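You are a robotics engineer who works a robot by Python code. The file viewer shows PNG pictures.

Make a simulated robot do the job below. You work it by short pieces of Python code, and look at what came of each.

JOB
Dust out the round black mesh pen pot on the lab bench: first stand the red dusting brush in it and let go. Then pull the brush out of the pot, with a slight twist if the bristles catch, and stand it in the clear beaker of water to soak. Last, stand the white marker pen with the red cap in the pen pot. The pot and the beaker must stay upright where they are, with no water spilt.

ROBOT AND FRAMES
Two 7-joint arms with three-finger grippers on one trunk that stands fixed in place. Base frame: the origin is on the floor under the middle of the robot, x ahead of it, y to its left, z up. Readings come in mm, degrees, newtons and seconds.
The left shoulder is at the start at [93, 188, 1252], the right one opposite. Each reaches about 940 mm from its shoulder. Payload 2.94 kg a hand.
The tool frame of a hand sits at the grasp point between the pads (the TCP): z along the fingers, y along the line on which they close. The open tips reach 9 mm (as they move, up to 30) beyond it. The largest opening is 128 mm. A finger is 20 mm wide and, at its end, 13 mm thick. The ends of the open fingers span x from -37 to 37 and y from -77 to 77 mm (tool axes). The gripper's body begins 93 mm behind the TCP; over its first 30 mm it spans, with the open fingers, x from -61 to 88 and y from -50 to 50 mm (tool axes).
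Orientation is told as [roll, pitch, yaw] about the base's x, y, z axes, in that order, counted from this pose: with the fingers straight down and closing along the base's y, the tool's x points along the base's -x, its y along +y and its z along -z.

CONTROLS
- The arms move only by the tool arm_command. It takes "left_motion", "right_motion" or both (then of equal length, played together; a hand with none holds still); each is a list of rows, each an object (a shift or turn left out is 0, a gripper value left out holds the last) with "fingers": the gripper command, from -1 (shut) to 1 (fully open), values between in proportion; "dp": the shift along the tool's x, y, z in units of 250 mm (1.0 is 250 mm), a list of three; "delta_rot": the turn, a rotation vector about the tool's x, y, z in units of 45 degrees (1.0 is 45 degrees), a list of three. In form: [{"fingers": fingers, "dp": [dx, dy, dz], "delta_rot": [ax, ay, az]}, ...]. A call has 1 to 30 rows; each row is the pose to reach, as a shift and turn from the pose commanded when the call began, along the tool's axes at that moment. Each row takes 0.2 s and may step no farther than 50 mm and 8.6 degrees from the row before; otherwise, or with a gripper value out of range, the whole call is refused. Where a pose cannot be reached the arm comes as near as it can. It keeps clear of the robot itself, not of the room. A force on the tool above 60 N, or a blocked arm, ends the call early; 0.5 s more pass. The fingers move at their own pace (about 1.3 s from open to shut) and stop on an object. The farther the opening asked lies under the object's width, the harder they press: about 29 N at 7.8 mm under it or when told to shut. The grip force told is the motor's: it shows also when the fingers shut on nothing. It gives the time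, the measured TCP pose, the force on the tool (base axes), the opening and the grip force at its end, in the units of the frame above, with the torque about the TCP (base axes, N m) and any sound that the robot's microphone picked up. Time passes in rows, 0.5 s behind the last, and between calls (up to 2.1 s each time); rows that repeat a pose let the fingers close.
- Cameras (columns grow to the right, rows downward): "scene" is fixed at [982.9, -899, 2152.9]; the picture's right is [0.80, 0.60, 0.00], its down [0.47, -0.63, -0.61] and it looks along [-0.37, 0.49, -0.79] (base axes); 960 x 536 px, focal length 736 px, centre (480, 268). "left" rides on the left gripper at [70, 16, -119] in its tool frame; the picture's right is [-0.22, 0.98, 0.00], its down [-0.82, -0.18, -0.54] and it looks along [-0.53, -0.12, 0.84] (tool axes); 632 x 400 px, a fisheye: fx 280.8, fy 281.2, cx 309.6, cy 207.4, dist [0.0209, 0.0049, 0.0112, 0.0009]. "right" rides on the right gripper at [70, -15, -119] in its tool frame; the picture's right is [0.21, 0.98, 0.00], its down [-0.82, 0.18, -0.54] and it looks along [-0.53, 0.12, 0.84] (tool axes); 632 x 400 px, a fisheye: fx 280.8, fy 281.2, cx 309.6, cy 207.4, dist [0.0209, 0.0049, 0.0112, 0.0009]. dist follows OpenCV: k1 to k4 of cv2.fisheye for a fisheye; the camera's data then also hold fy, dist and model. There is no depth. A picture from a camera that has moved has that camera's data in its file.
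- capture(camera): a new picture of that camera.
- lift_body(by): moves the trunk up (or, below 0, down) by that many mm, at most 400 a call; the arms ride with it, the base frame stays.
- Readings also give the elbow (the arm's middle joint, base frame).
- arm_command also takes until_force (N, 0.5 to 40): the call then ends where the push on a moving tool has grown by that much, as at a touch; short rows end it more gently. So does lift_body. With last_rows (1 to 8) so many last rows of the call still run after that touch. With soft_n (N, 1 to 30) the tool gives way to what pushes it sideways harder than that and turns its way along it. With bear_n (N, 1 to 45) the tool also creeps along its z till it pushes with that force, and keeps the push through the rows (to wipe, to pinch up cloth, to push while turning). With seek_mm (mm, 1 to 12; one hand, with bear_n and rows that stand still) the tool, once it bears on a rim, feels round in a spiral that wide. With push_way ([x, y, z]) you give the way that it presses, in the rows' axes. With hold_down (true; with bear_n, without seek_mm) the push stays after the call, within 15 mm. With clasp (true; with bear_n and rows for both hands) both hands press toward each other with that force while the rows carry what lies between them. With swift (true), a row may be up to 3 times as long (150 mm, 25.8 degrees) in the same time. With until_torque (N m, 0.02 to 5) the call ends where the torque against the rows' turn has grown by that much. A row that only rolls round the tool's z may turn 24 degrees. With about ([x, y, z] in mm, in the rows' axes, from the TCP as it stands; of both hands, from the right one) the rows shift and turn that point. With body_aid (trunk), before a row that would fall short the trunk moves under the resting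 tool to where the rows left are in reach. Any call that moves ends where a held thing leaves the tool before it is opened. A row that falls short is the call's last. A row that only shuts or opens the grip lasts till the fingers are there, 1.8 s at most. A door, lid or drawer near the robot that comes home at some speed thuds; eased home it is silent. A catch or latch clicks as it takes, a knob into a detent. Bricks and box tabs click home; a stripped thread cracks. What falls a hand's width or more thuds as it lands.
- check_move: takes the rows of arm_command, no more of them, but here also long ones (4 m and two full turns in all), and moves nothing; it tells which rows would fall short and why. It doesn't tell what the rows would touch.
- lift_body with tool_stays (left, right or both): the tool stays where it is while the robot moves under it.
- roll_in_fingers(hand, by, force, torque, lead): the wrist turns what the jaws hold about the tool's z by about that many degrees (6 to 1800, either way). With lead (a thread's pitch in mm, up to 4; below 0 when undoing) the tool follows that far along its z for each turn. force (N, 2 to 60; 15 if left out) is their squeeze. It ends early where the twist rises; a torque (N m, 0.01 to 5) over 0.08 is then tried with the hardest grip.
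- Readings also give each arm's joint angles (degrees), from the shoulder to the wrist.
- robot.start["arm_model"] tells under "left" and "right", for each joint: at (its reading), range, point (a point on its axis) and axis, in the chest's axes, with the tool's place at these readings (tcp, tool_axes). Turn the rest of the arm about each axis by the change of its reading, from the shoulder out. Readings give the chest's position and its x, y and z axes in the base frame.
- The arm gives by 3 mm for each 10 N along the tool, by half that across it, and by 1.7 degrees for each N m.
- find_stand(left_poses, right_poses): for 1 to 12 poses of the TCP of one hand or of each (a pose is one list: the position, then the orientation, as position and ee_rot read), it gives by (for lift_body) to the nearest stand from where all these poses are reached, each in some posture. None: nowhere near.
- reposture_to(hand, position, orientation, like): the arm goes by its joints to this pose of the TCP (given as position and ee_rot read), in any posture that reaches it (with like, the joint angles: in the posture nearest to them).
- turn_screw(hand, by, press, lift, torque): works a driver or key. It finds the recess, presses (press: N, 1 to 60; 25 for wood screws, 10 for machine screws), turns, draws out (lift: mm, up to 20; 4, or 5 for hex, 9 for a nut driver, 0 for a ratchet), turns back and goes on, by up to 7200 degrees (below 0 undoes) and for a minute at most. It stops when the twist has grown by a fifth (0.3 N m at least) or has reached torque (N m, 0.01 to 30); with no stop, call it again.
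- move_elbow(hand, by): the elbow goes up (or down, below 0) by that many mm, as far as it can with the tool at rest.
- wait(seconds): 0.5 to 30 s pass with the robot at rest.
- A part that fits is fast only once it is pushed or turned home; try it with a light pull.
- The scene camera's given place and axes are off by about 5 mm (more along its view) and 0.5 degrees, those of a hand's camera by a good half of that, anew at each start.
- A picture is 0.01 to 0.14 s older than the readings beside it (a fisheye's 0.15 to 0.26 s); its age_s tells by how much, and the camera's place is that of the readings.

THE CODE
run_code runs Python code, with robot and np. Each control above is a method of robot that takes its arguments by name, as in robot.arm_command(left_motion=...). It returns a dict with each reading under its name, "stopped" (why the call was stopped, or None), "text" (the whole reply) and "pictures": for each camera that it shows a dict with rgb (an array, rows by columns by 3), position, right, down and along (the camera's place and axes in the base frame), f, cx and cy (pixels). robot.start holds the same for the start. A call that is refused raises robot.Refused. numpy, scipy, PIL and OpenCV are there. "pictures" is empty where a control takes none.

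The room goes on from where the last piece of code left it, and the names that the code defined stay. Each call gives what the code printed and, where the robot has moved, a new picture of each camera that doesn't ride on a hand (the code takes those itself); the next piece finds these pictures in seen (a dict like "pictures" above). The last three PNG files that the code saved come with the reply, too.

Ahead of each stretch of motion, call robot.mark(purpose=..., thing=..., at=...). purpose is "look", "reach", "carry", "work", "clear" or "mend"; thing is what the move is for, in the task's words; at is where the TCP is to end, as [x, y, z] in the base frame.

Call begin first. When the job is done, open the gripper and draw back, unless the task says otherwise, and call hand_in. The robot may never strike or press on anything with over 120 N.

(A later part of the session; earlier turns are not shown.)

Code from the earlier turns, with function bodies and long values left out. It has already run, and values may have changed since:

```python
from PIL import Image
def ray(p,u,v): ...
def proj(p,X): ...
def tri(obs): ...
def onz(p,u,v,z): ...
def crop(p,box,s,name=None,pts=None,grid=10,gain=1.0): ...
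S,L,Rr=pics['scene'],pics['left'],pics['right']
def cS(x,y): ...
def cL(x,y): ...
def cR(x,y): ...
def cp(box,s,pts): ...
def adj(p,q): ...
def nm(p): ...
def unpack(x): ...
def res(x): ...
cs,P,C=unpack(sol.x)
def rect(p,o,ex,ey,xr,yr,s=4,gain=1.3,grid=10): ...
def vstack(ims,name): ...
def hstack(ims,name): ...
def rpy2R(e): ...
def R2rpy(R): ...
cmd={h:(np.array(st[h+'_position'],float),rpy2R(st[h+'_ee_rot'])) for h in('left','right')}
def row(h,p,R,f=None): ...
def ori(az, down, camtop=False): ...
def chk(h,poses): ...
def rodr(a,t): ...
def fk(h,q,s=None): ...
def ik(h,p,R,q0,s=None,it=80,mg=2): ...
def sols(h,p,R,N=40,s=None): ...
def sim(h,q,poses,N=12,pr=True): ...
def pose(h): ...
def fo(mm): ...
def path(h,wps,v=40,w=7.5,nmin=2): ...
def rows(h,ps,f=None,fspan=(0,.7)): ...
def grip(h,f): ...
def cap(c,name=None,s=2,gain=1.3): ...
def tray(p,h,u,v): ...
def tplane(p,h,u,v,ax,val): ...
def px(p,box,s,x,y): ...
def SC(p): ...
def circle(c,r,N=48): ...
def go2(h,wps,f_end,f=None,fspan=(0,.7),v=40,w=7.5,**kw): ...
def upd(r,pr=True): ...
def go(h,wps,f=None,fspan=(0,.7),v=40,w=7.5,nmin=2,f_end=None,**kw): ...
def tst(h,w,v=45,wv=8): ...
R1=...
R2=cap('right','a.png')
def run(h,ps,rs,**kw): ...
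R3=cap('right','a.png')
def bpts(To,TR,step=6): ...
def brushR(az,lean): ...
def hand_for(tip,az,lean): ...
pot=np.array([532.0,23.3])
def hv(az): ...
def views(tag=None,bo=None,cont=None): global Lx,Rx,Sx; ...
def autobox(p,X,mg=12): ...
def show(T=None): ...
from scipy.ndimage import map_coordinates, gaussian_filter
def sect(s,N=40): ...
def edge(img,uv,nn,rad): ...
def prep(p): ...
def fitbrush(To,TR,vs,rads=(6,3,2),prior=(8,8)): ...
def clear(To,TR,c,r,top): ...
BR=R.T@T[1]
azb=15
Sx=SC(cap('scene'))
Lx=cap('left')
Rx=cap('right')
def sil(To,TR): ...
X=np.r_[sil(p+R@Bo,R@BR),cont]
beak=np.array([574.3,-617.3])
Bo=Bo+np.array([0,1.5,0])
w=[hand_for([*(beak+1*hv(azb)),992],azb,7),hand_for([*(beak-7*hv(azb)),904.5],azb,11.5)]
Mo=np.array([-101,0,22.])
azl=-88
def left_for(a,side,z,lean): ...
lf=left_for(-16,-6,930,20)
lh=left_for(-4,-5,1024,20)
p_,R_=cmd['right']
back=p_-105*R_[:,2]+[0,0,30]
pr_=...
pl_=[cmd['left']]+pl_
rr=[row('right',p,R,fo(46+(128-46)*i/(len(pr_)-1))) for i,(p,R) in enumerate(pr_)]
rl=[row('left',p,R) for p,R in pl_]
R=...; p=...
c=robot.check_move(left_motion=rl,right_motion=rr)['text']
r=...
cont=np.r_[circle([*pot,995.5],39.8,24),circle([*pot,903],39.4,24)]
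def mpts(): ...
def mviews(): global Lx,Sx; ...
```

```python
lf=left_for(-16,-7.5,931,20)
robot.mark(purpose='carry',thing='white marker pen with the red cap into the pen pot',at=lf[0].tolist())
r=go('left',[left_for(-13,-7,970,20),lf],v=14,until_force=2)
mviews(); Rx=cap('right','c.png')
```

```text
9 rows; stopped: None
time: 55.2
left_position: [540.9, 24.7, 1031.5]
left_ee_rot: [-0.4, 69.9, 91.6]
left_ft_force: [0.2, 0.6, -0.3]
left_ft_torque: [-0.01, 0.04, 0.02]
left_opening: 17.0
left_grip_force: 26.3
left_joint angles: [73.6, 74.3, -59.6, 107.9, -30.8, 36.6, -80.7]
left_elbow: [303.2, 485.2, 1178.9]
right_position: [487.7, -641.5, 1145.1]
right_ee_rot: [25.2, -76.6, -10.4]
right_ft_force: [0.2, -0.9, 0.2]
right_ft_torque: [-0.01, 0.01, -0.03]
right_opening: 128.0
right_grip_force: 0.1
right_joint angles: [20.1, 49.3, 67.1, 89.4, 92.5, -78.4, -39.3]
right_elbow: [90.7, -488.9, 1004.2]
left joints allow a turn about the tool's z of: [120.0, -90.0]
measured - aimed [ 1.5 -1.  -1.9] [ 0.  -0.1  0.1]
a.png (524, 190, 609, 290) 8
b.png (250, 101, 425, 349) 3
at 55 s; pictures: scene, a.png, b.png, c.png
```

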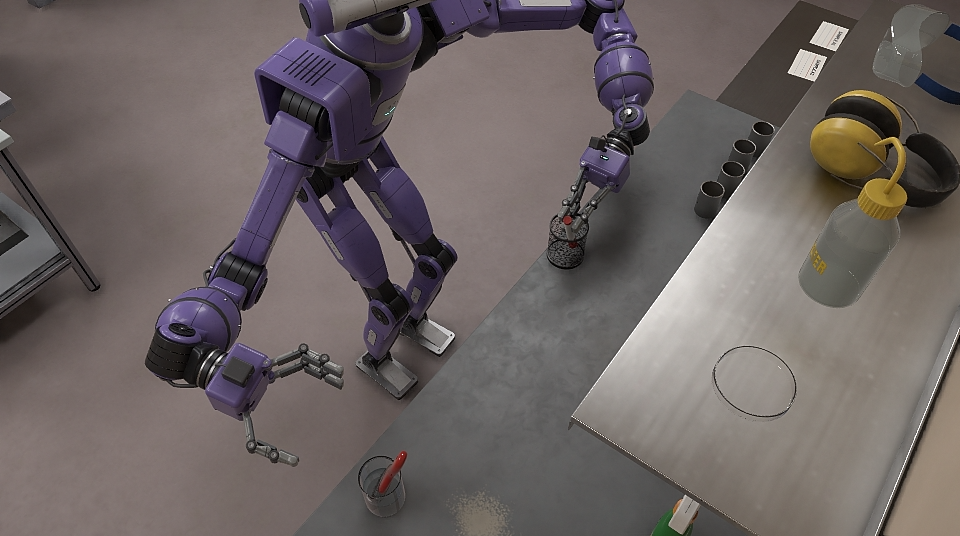

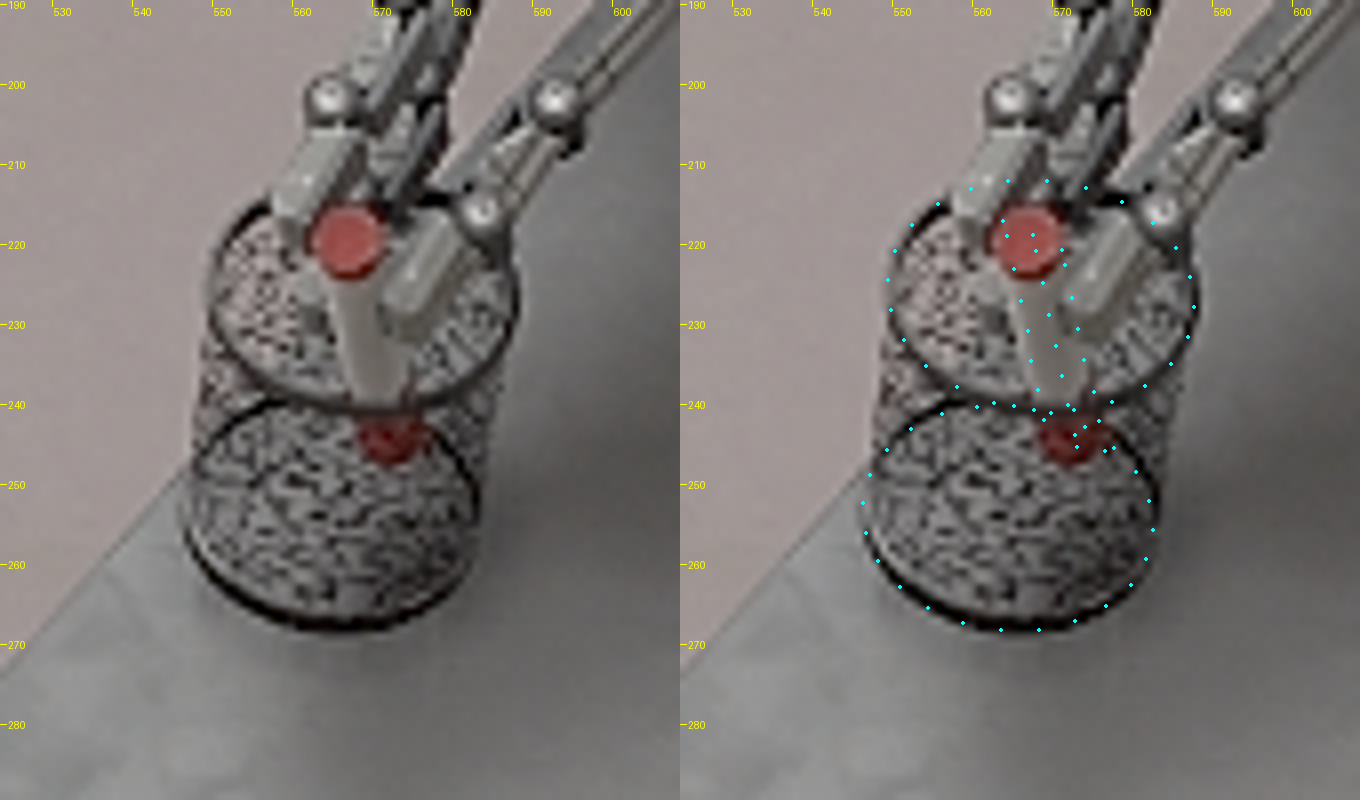

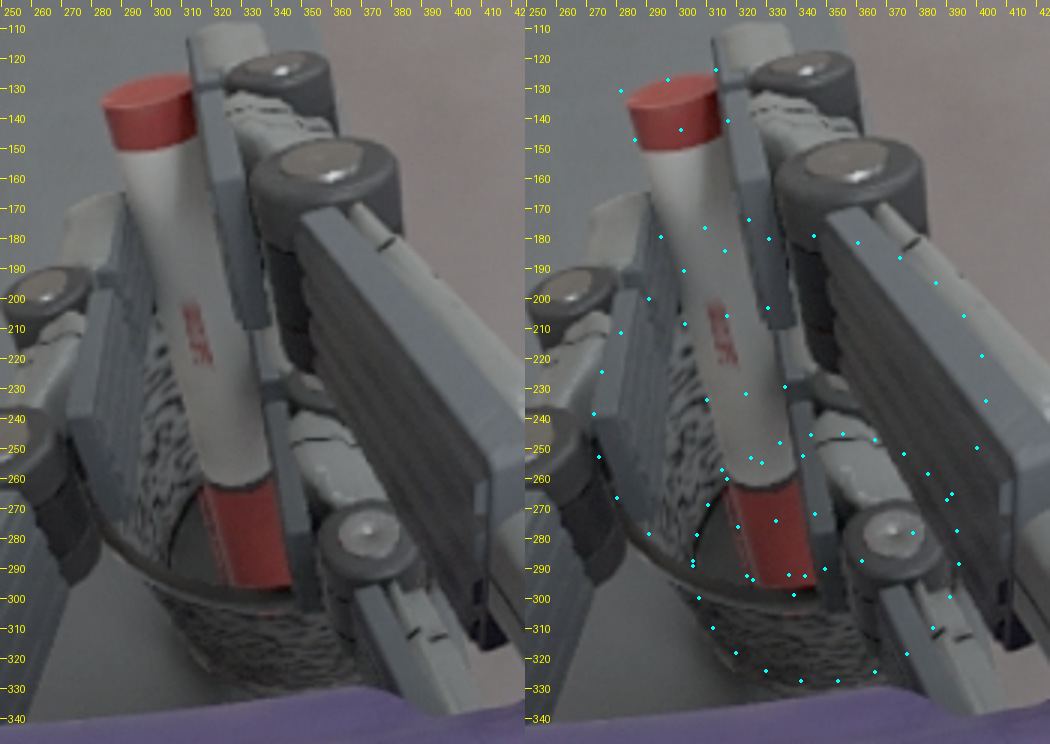

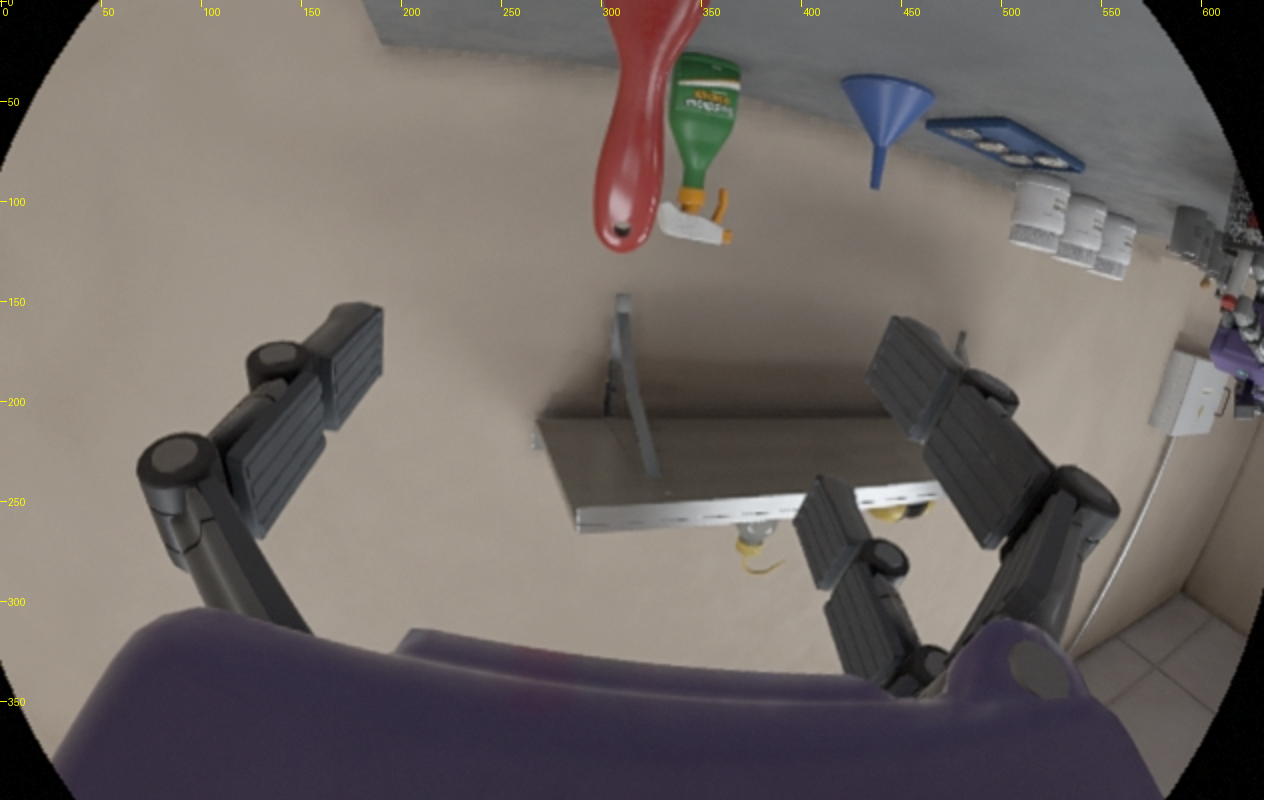

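```python
p_,R_=cmd['left']; lback=p_+np.array([10,130,120.])
robot.mark(purpose='clear',thing='white marker pen standing in the pen pot',at=lback.tolist())
r=grip('left',fo(25))
mviews()
```

```text
time: 56.0
left_position: [540.7, 24.7, 1031.8]
left_ee_rot: [-0.6, 69.9, 91.6]
left_ft_force: [-0.4, -0.2, 1.1]
left_mean force: [0.12, 0.08, 0.0]
left_ft_torque: [-0.01, 0.03, 0.03]
left_opening: 24.8
left_grip_force: 0.1
left_joint angles: [73.7, 74.3, -59.6, 108.0, -30.9, 36.5, -80.6]
left_elbow: [303.1, 483.5, 1180.8]
right_position: [487.5, -641.5, 1145.2]
right_ee_rot: [25.2, -76.6, -10.5]
right_ft_force: [-0.1, 0.4, 0.4]
right_mean force: [-0.1, 0.22, 0.18]
right_ft_torque: [-0.04, -0.02, 0.0]
right_opening: 128.0
right_grip_force: 0.0
right_joint angles: [20.1, 49.3, 67.1, 89.4, 92.5, -78.3, -39.3]
right_elbow: [90.7, -488.9, 1004.2]
left joints allow a turn about the tool's z of: [120.0, -90.0]
a.png (524, 190, 609, 290) 8
b.png (250, 101, 425, 349) 3
at 56 s; pictures: scene, a.png, b.png, c.png
```

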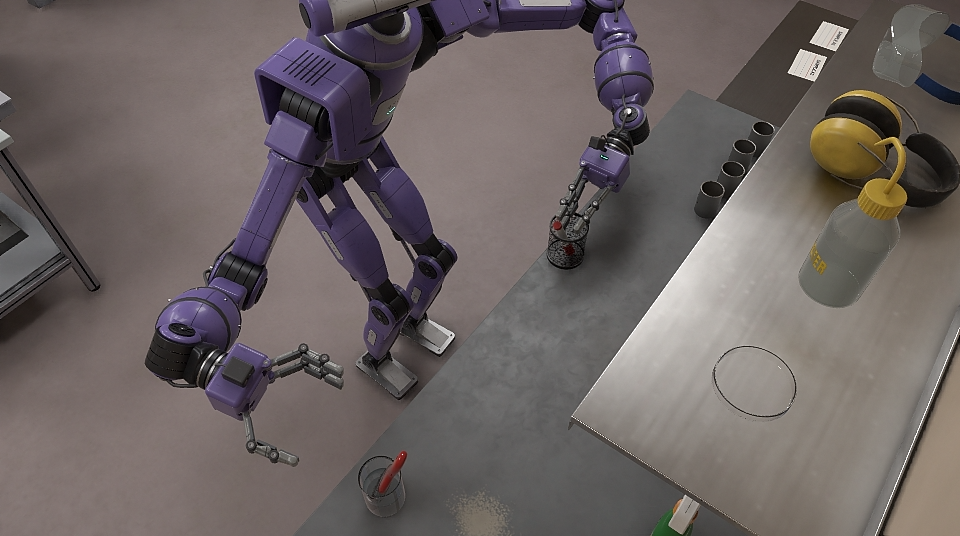

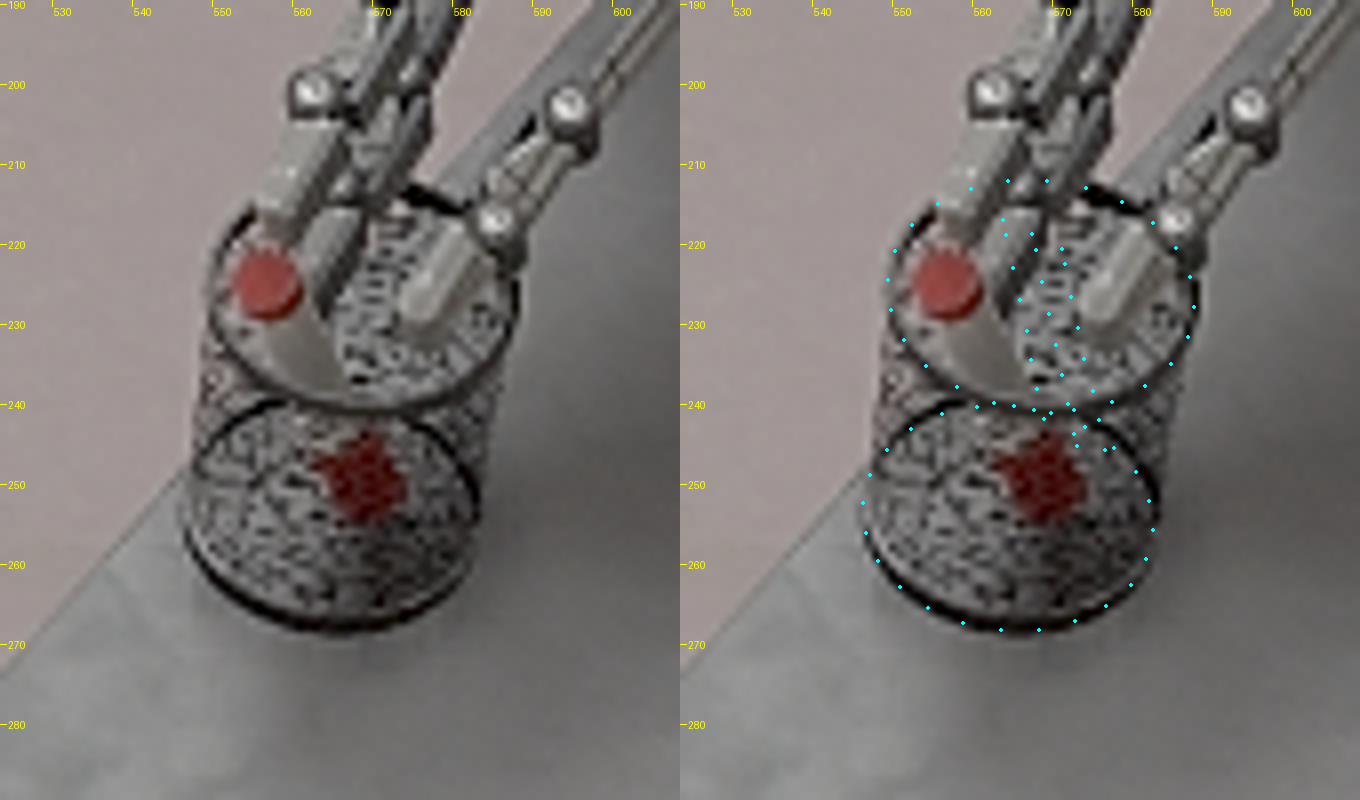

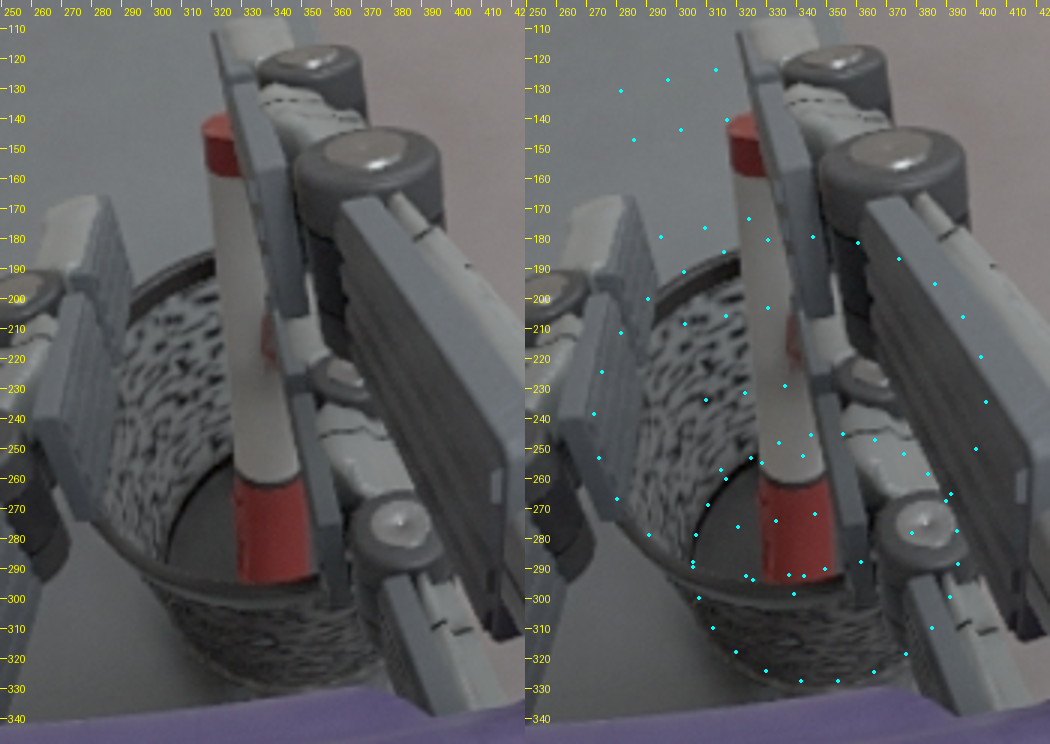

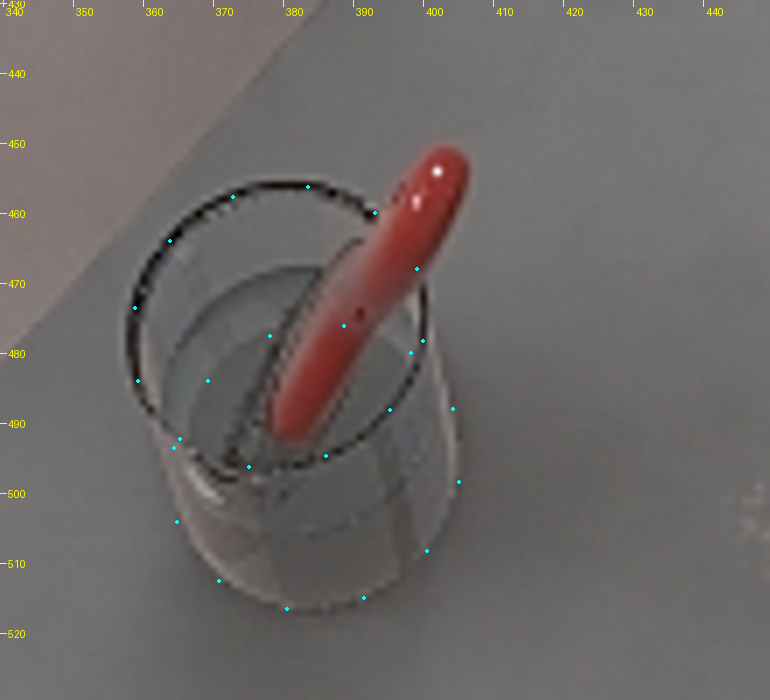

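```python
robot.mark(purpose='clear',thing='white marker pen standing in the pen pot',at=lback.tolist())
r=go('left',[(p_+[1,26,28],R_),(lback,R_)],f=1.0,fspan=(.35,1),v=20)
Sx=SC(cap('scene')); Lx=cap('left','b.png',gain=1.5)
hstack([crop(S,(530,195,605,280),7,gain=1.3),crop(Sx,(530,195,605,280),7,gain=1.3)],'a.png')
d=np.abs(gaussian_filter(Sx['rgb'].astype(float),(1,1,0))-gaussian_filter(S['rgb'].astype(float),(1,1,0))).max(-1)
Image.fromarray(np.clip(d*4,0,255).astype(np.uint8)).save('c.png')
```

```text
11 rows; stopped: None
time: 58.6
left_position: [549.7, 155.7, 1152.6]
left_ee_rot: [0.1, 69.7, 92.3]
left_ft_force: [0.4, 0.3, 0.0]
left_ft_torque: [0.05, -0.07, -0.03]
left_opening: 128.1
left_grip_force: 0.1
left_joint angles: [74.3, 91.3, -49.7, 102.5, -17.5, 56.9, -81.9]
left_elbow: [238.6, 529.4, 1261.9]
right_position: [487.5, -641.4, 1145.2]
right_ee_rot: [25.2, -76.6, -10.5]
right_ft_force: [-0.2, -0.8, 0.8]
right_ft_torque: [0.01, 0.0, -0.01]
right_opening: 128.0
right_grip_force: 0.1
right_joint angles: [20.2, 49.5, 67.3, 89.4, 92.6, -78.4, -39.1]
right_elbow: [91.4, -488.1, 1002.1]
left joints allow a turn about the tool's z of: [130.0, -120.0]
measured - aimed [ 0.3  0.  -0.8] [ 0.2 -0.3 -0.1]
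at 59 s; pictures: scene, b.png, a.png, c.png
```

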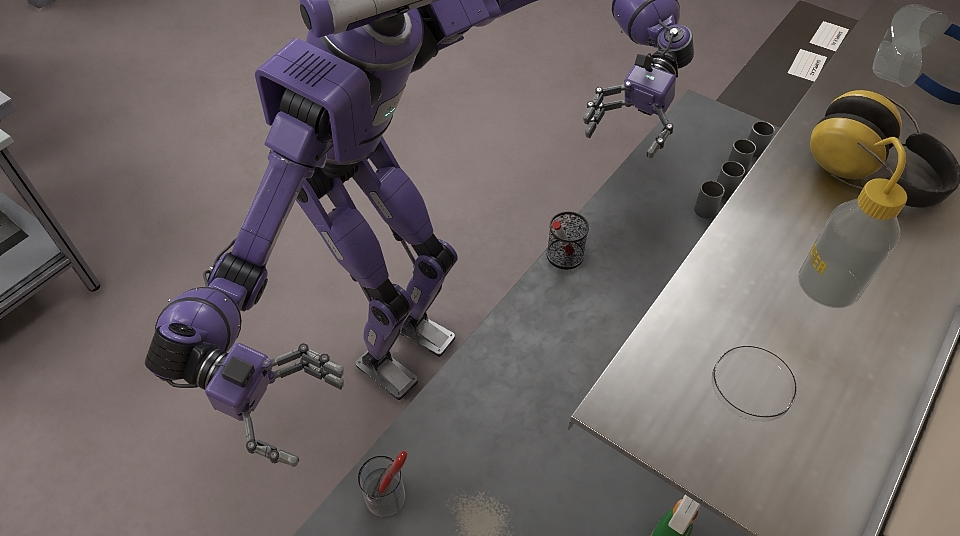

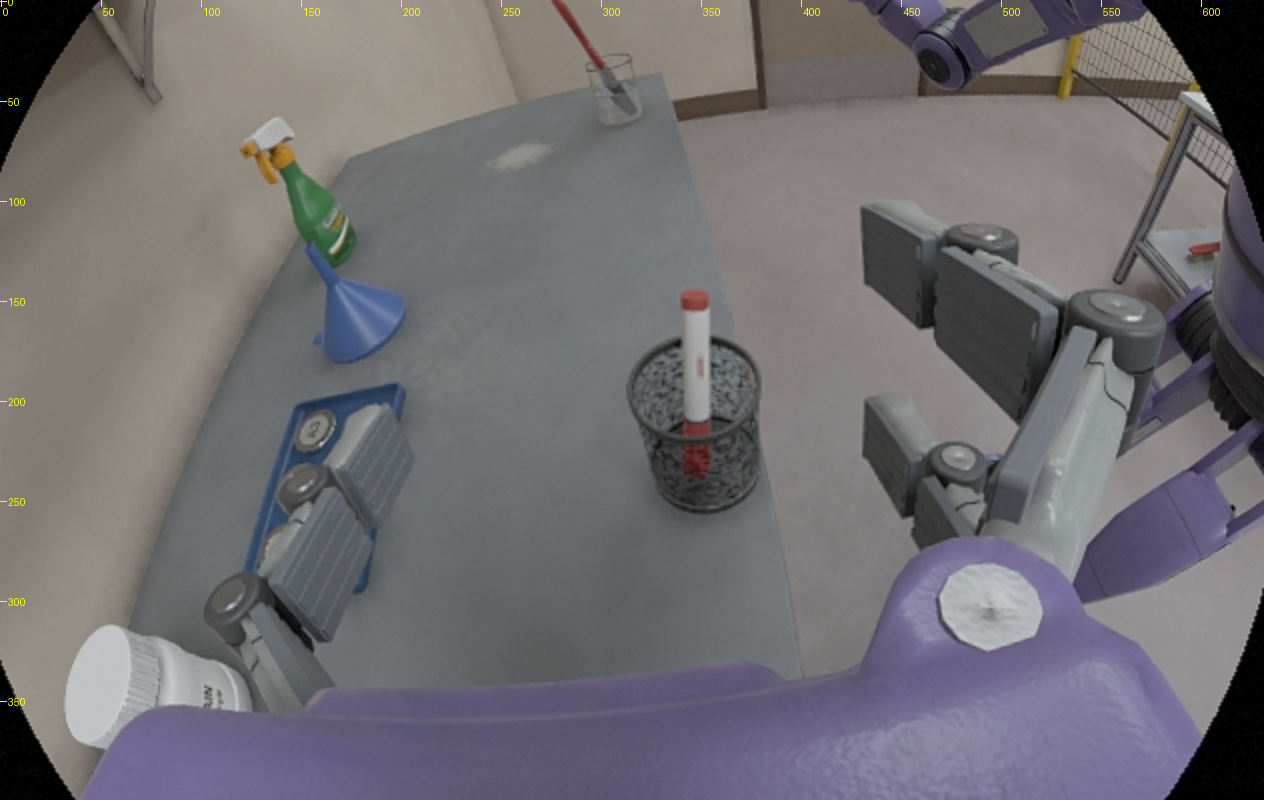

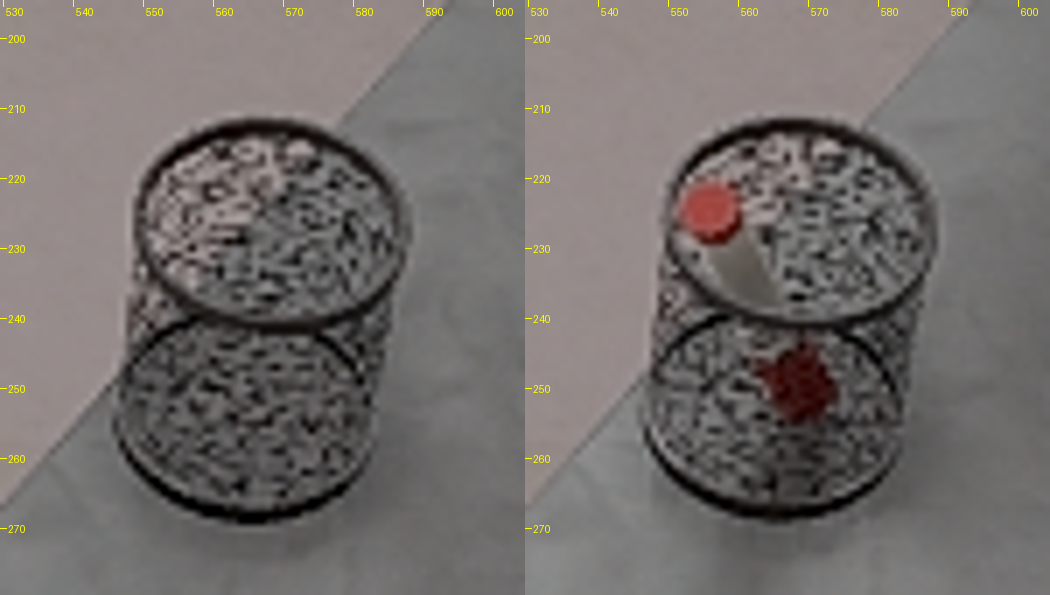

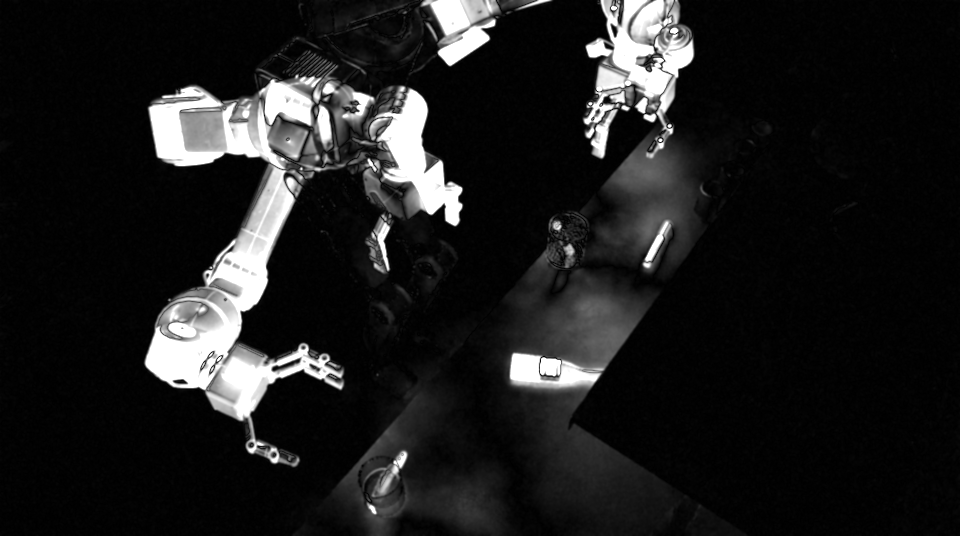

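Request:
hand_in()

```text
Handed in.
```

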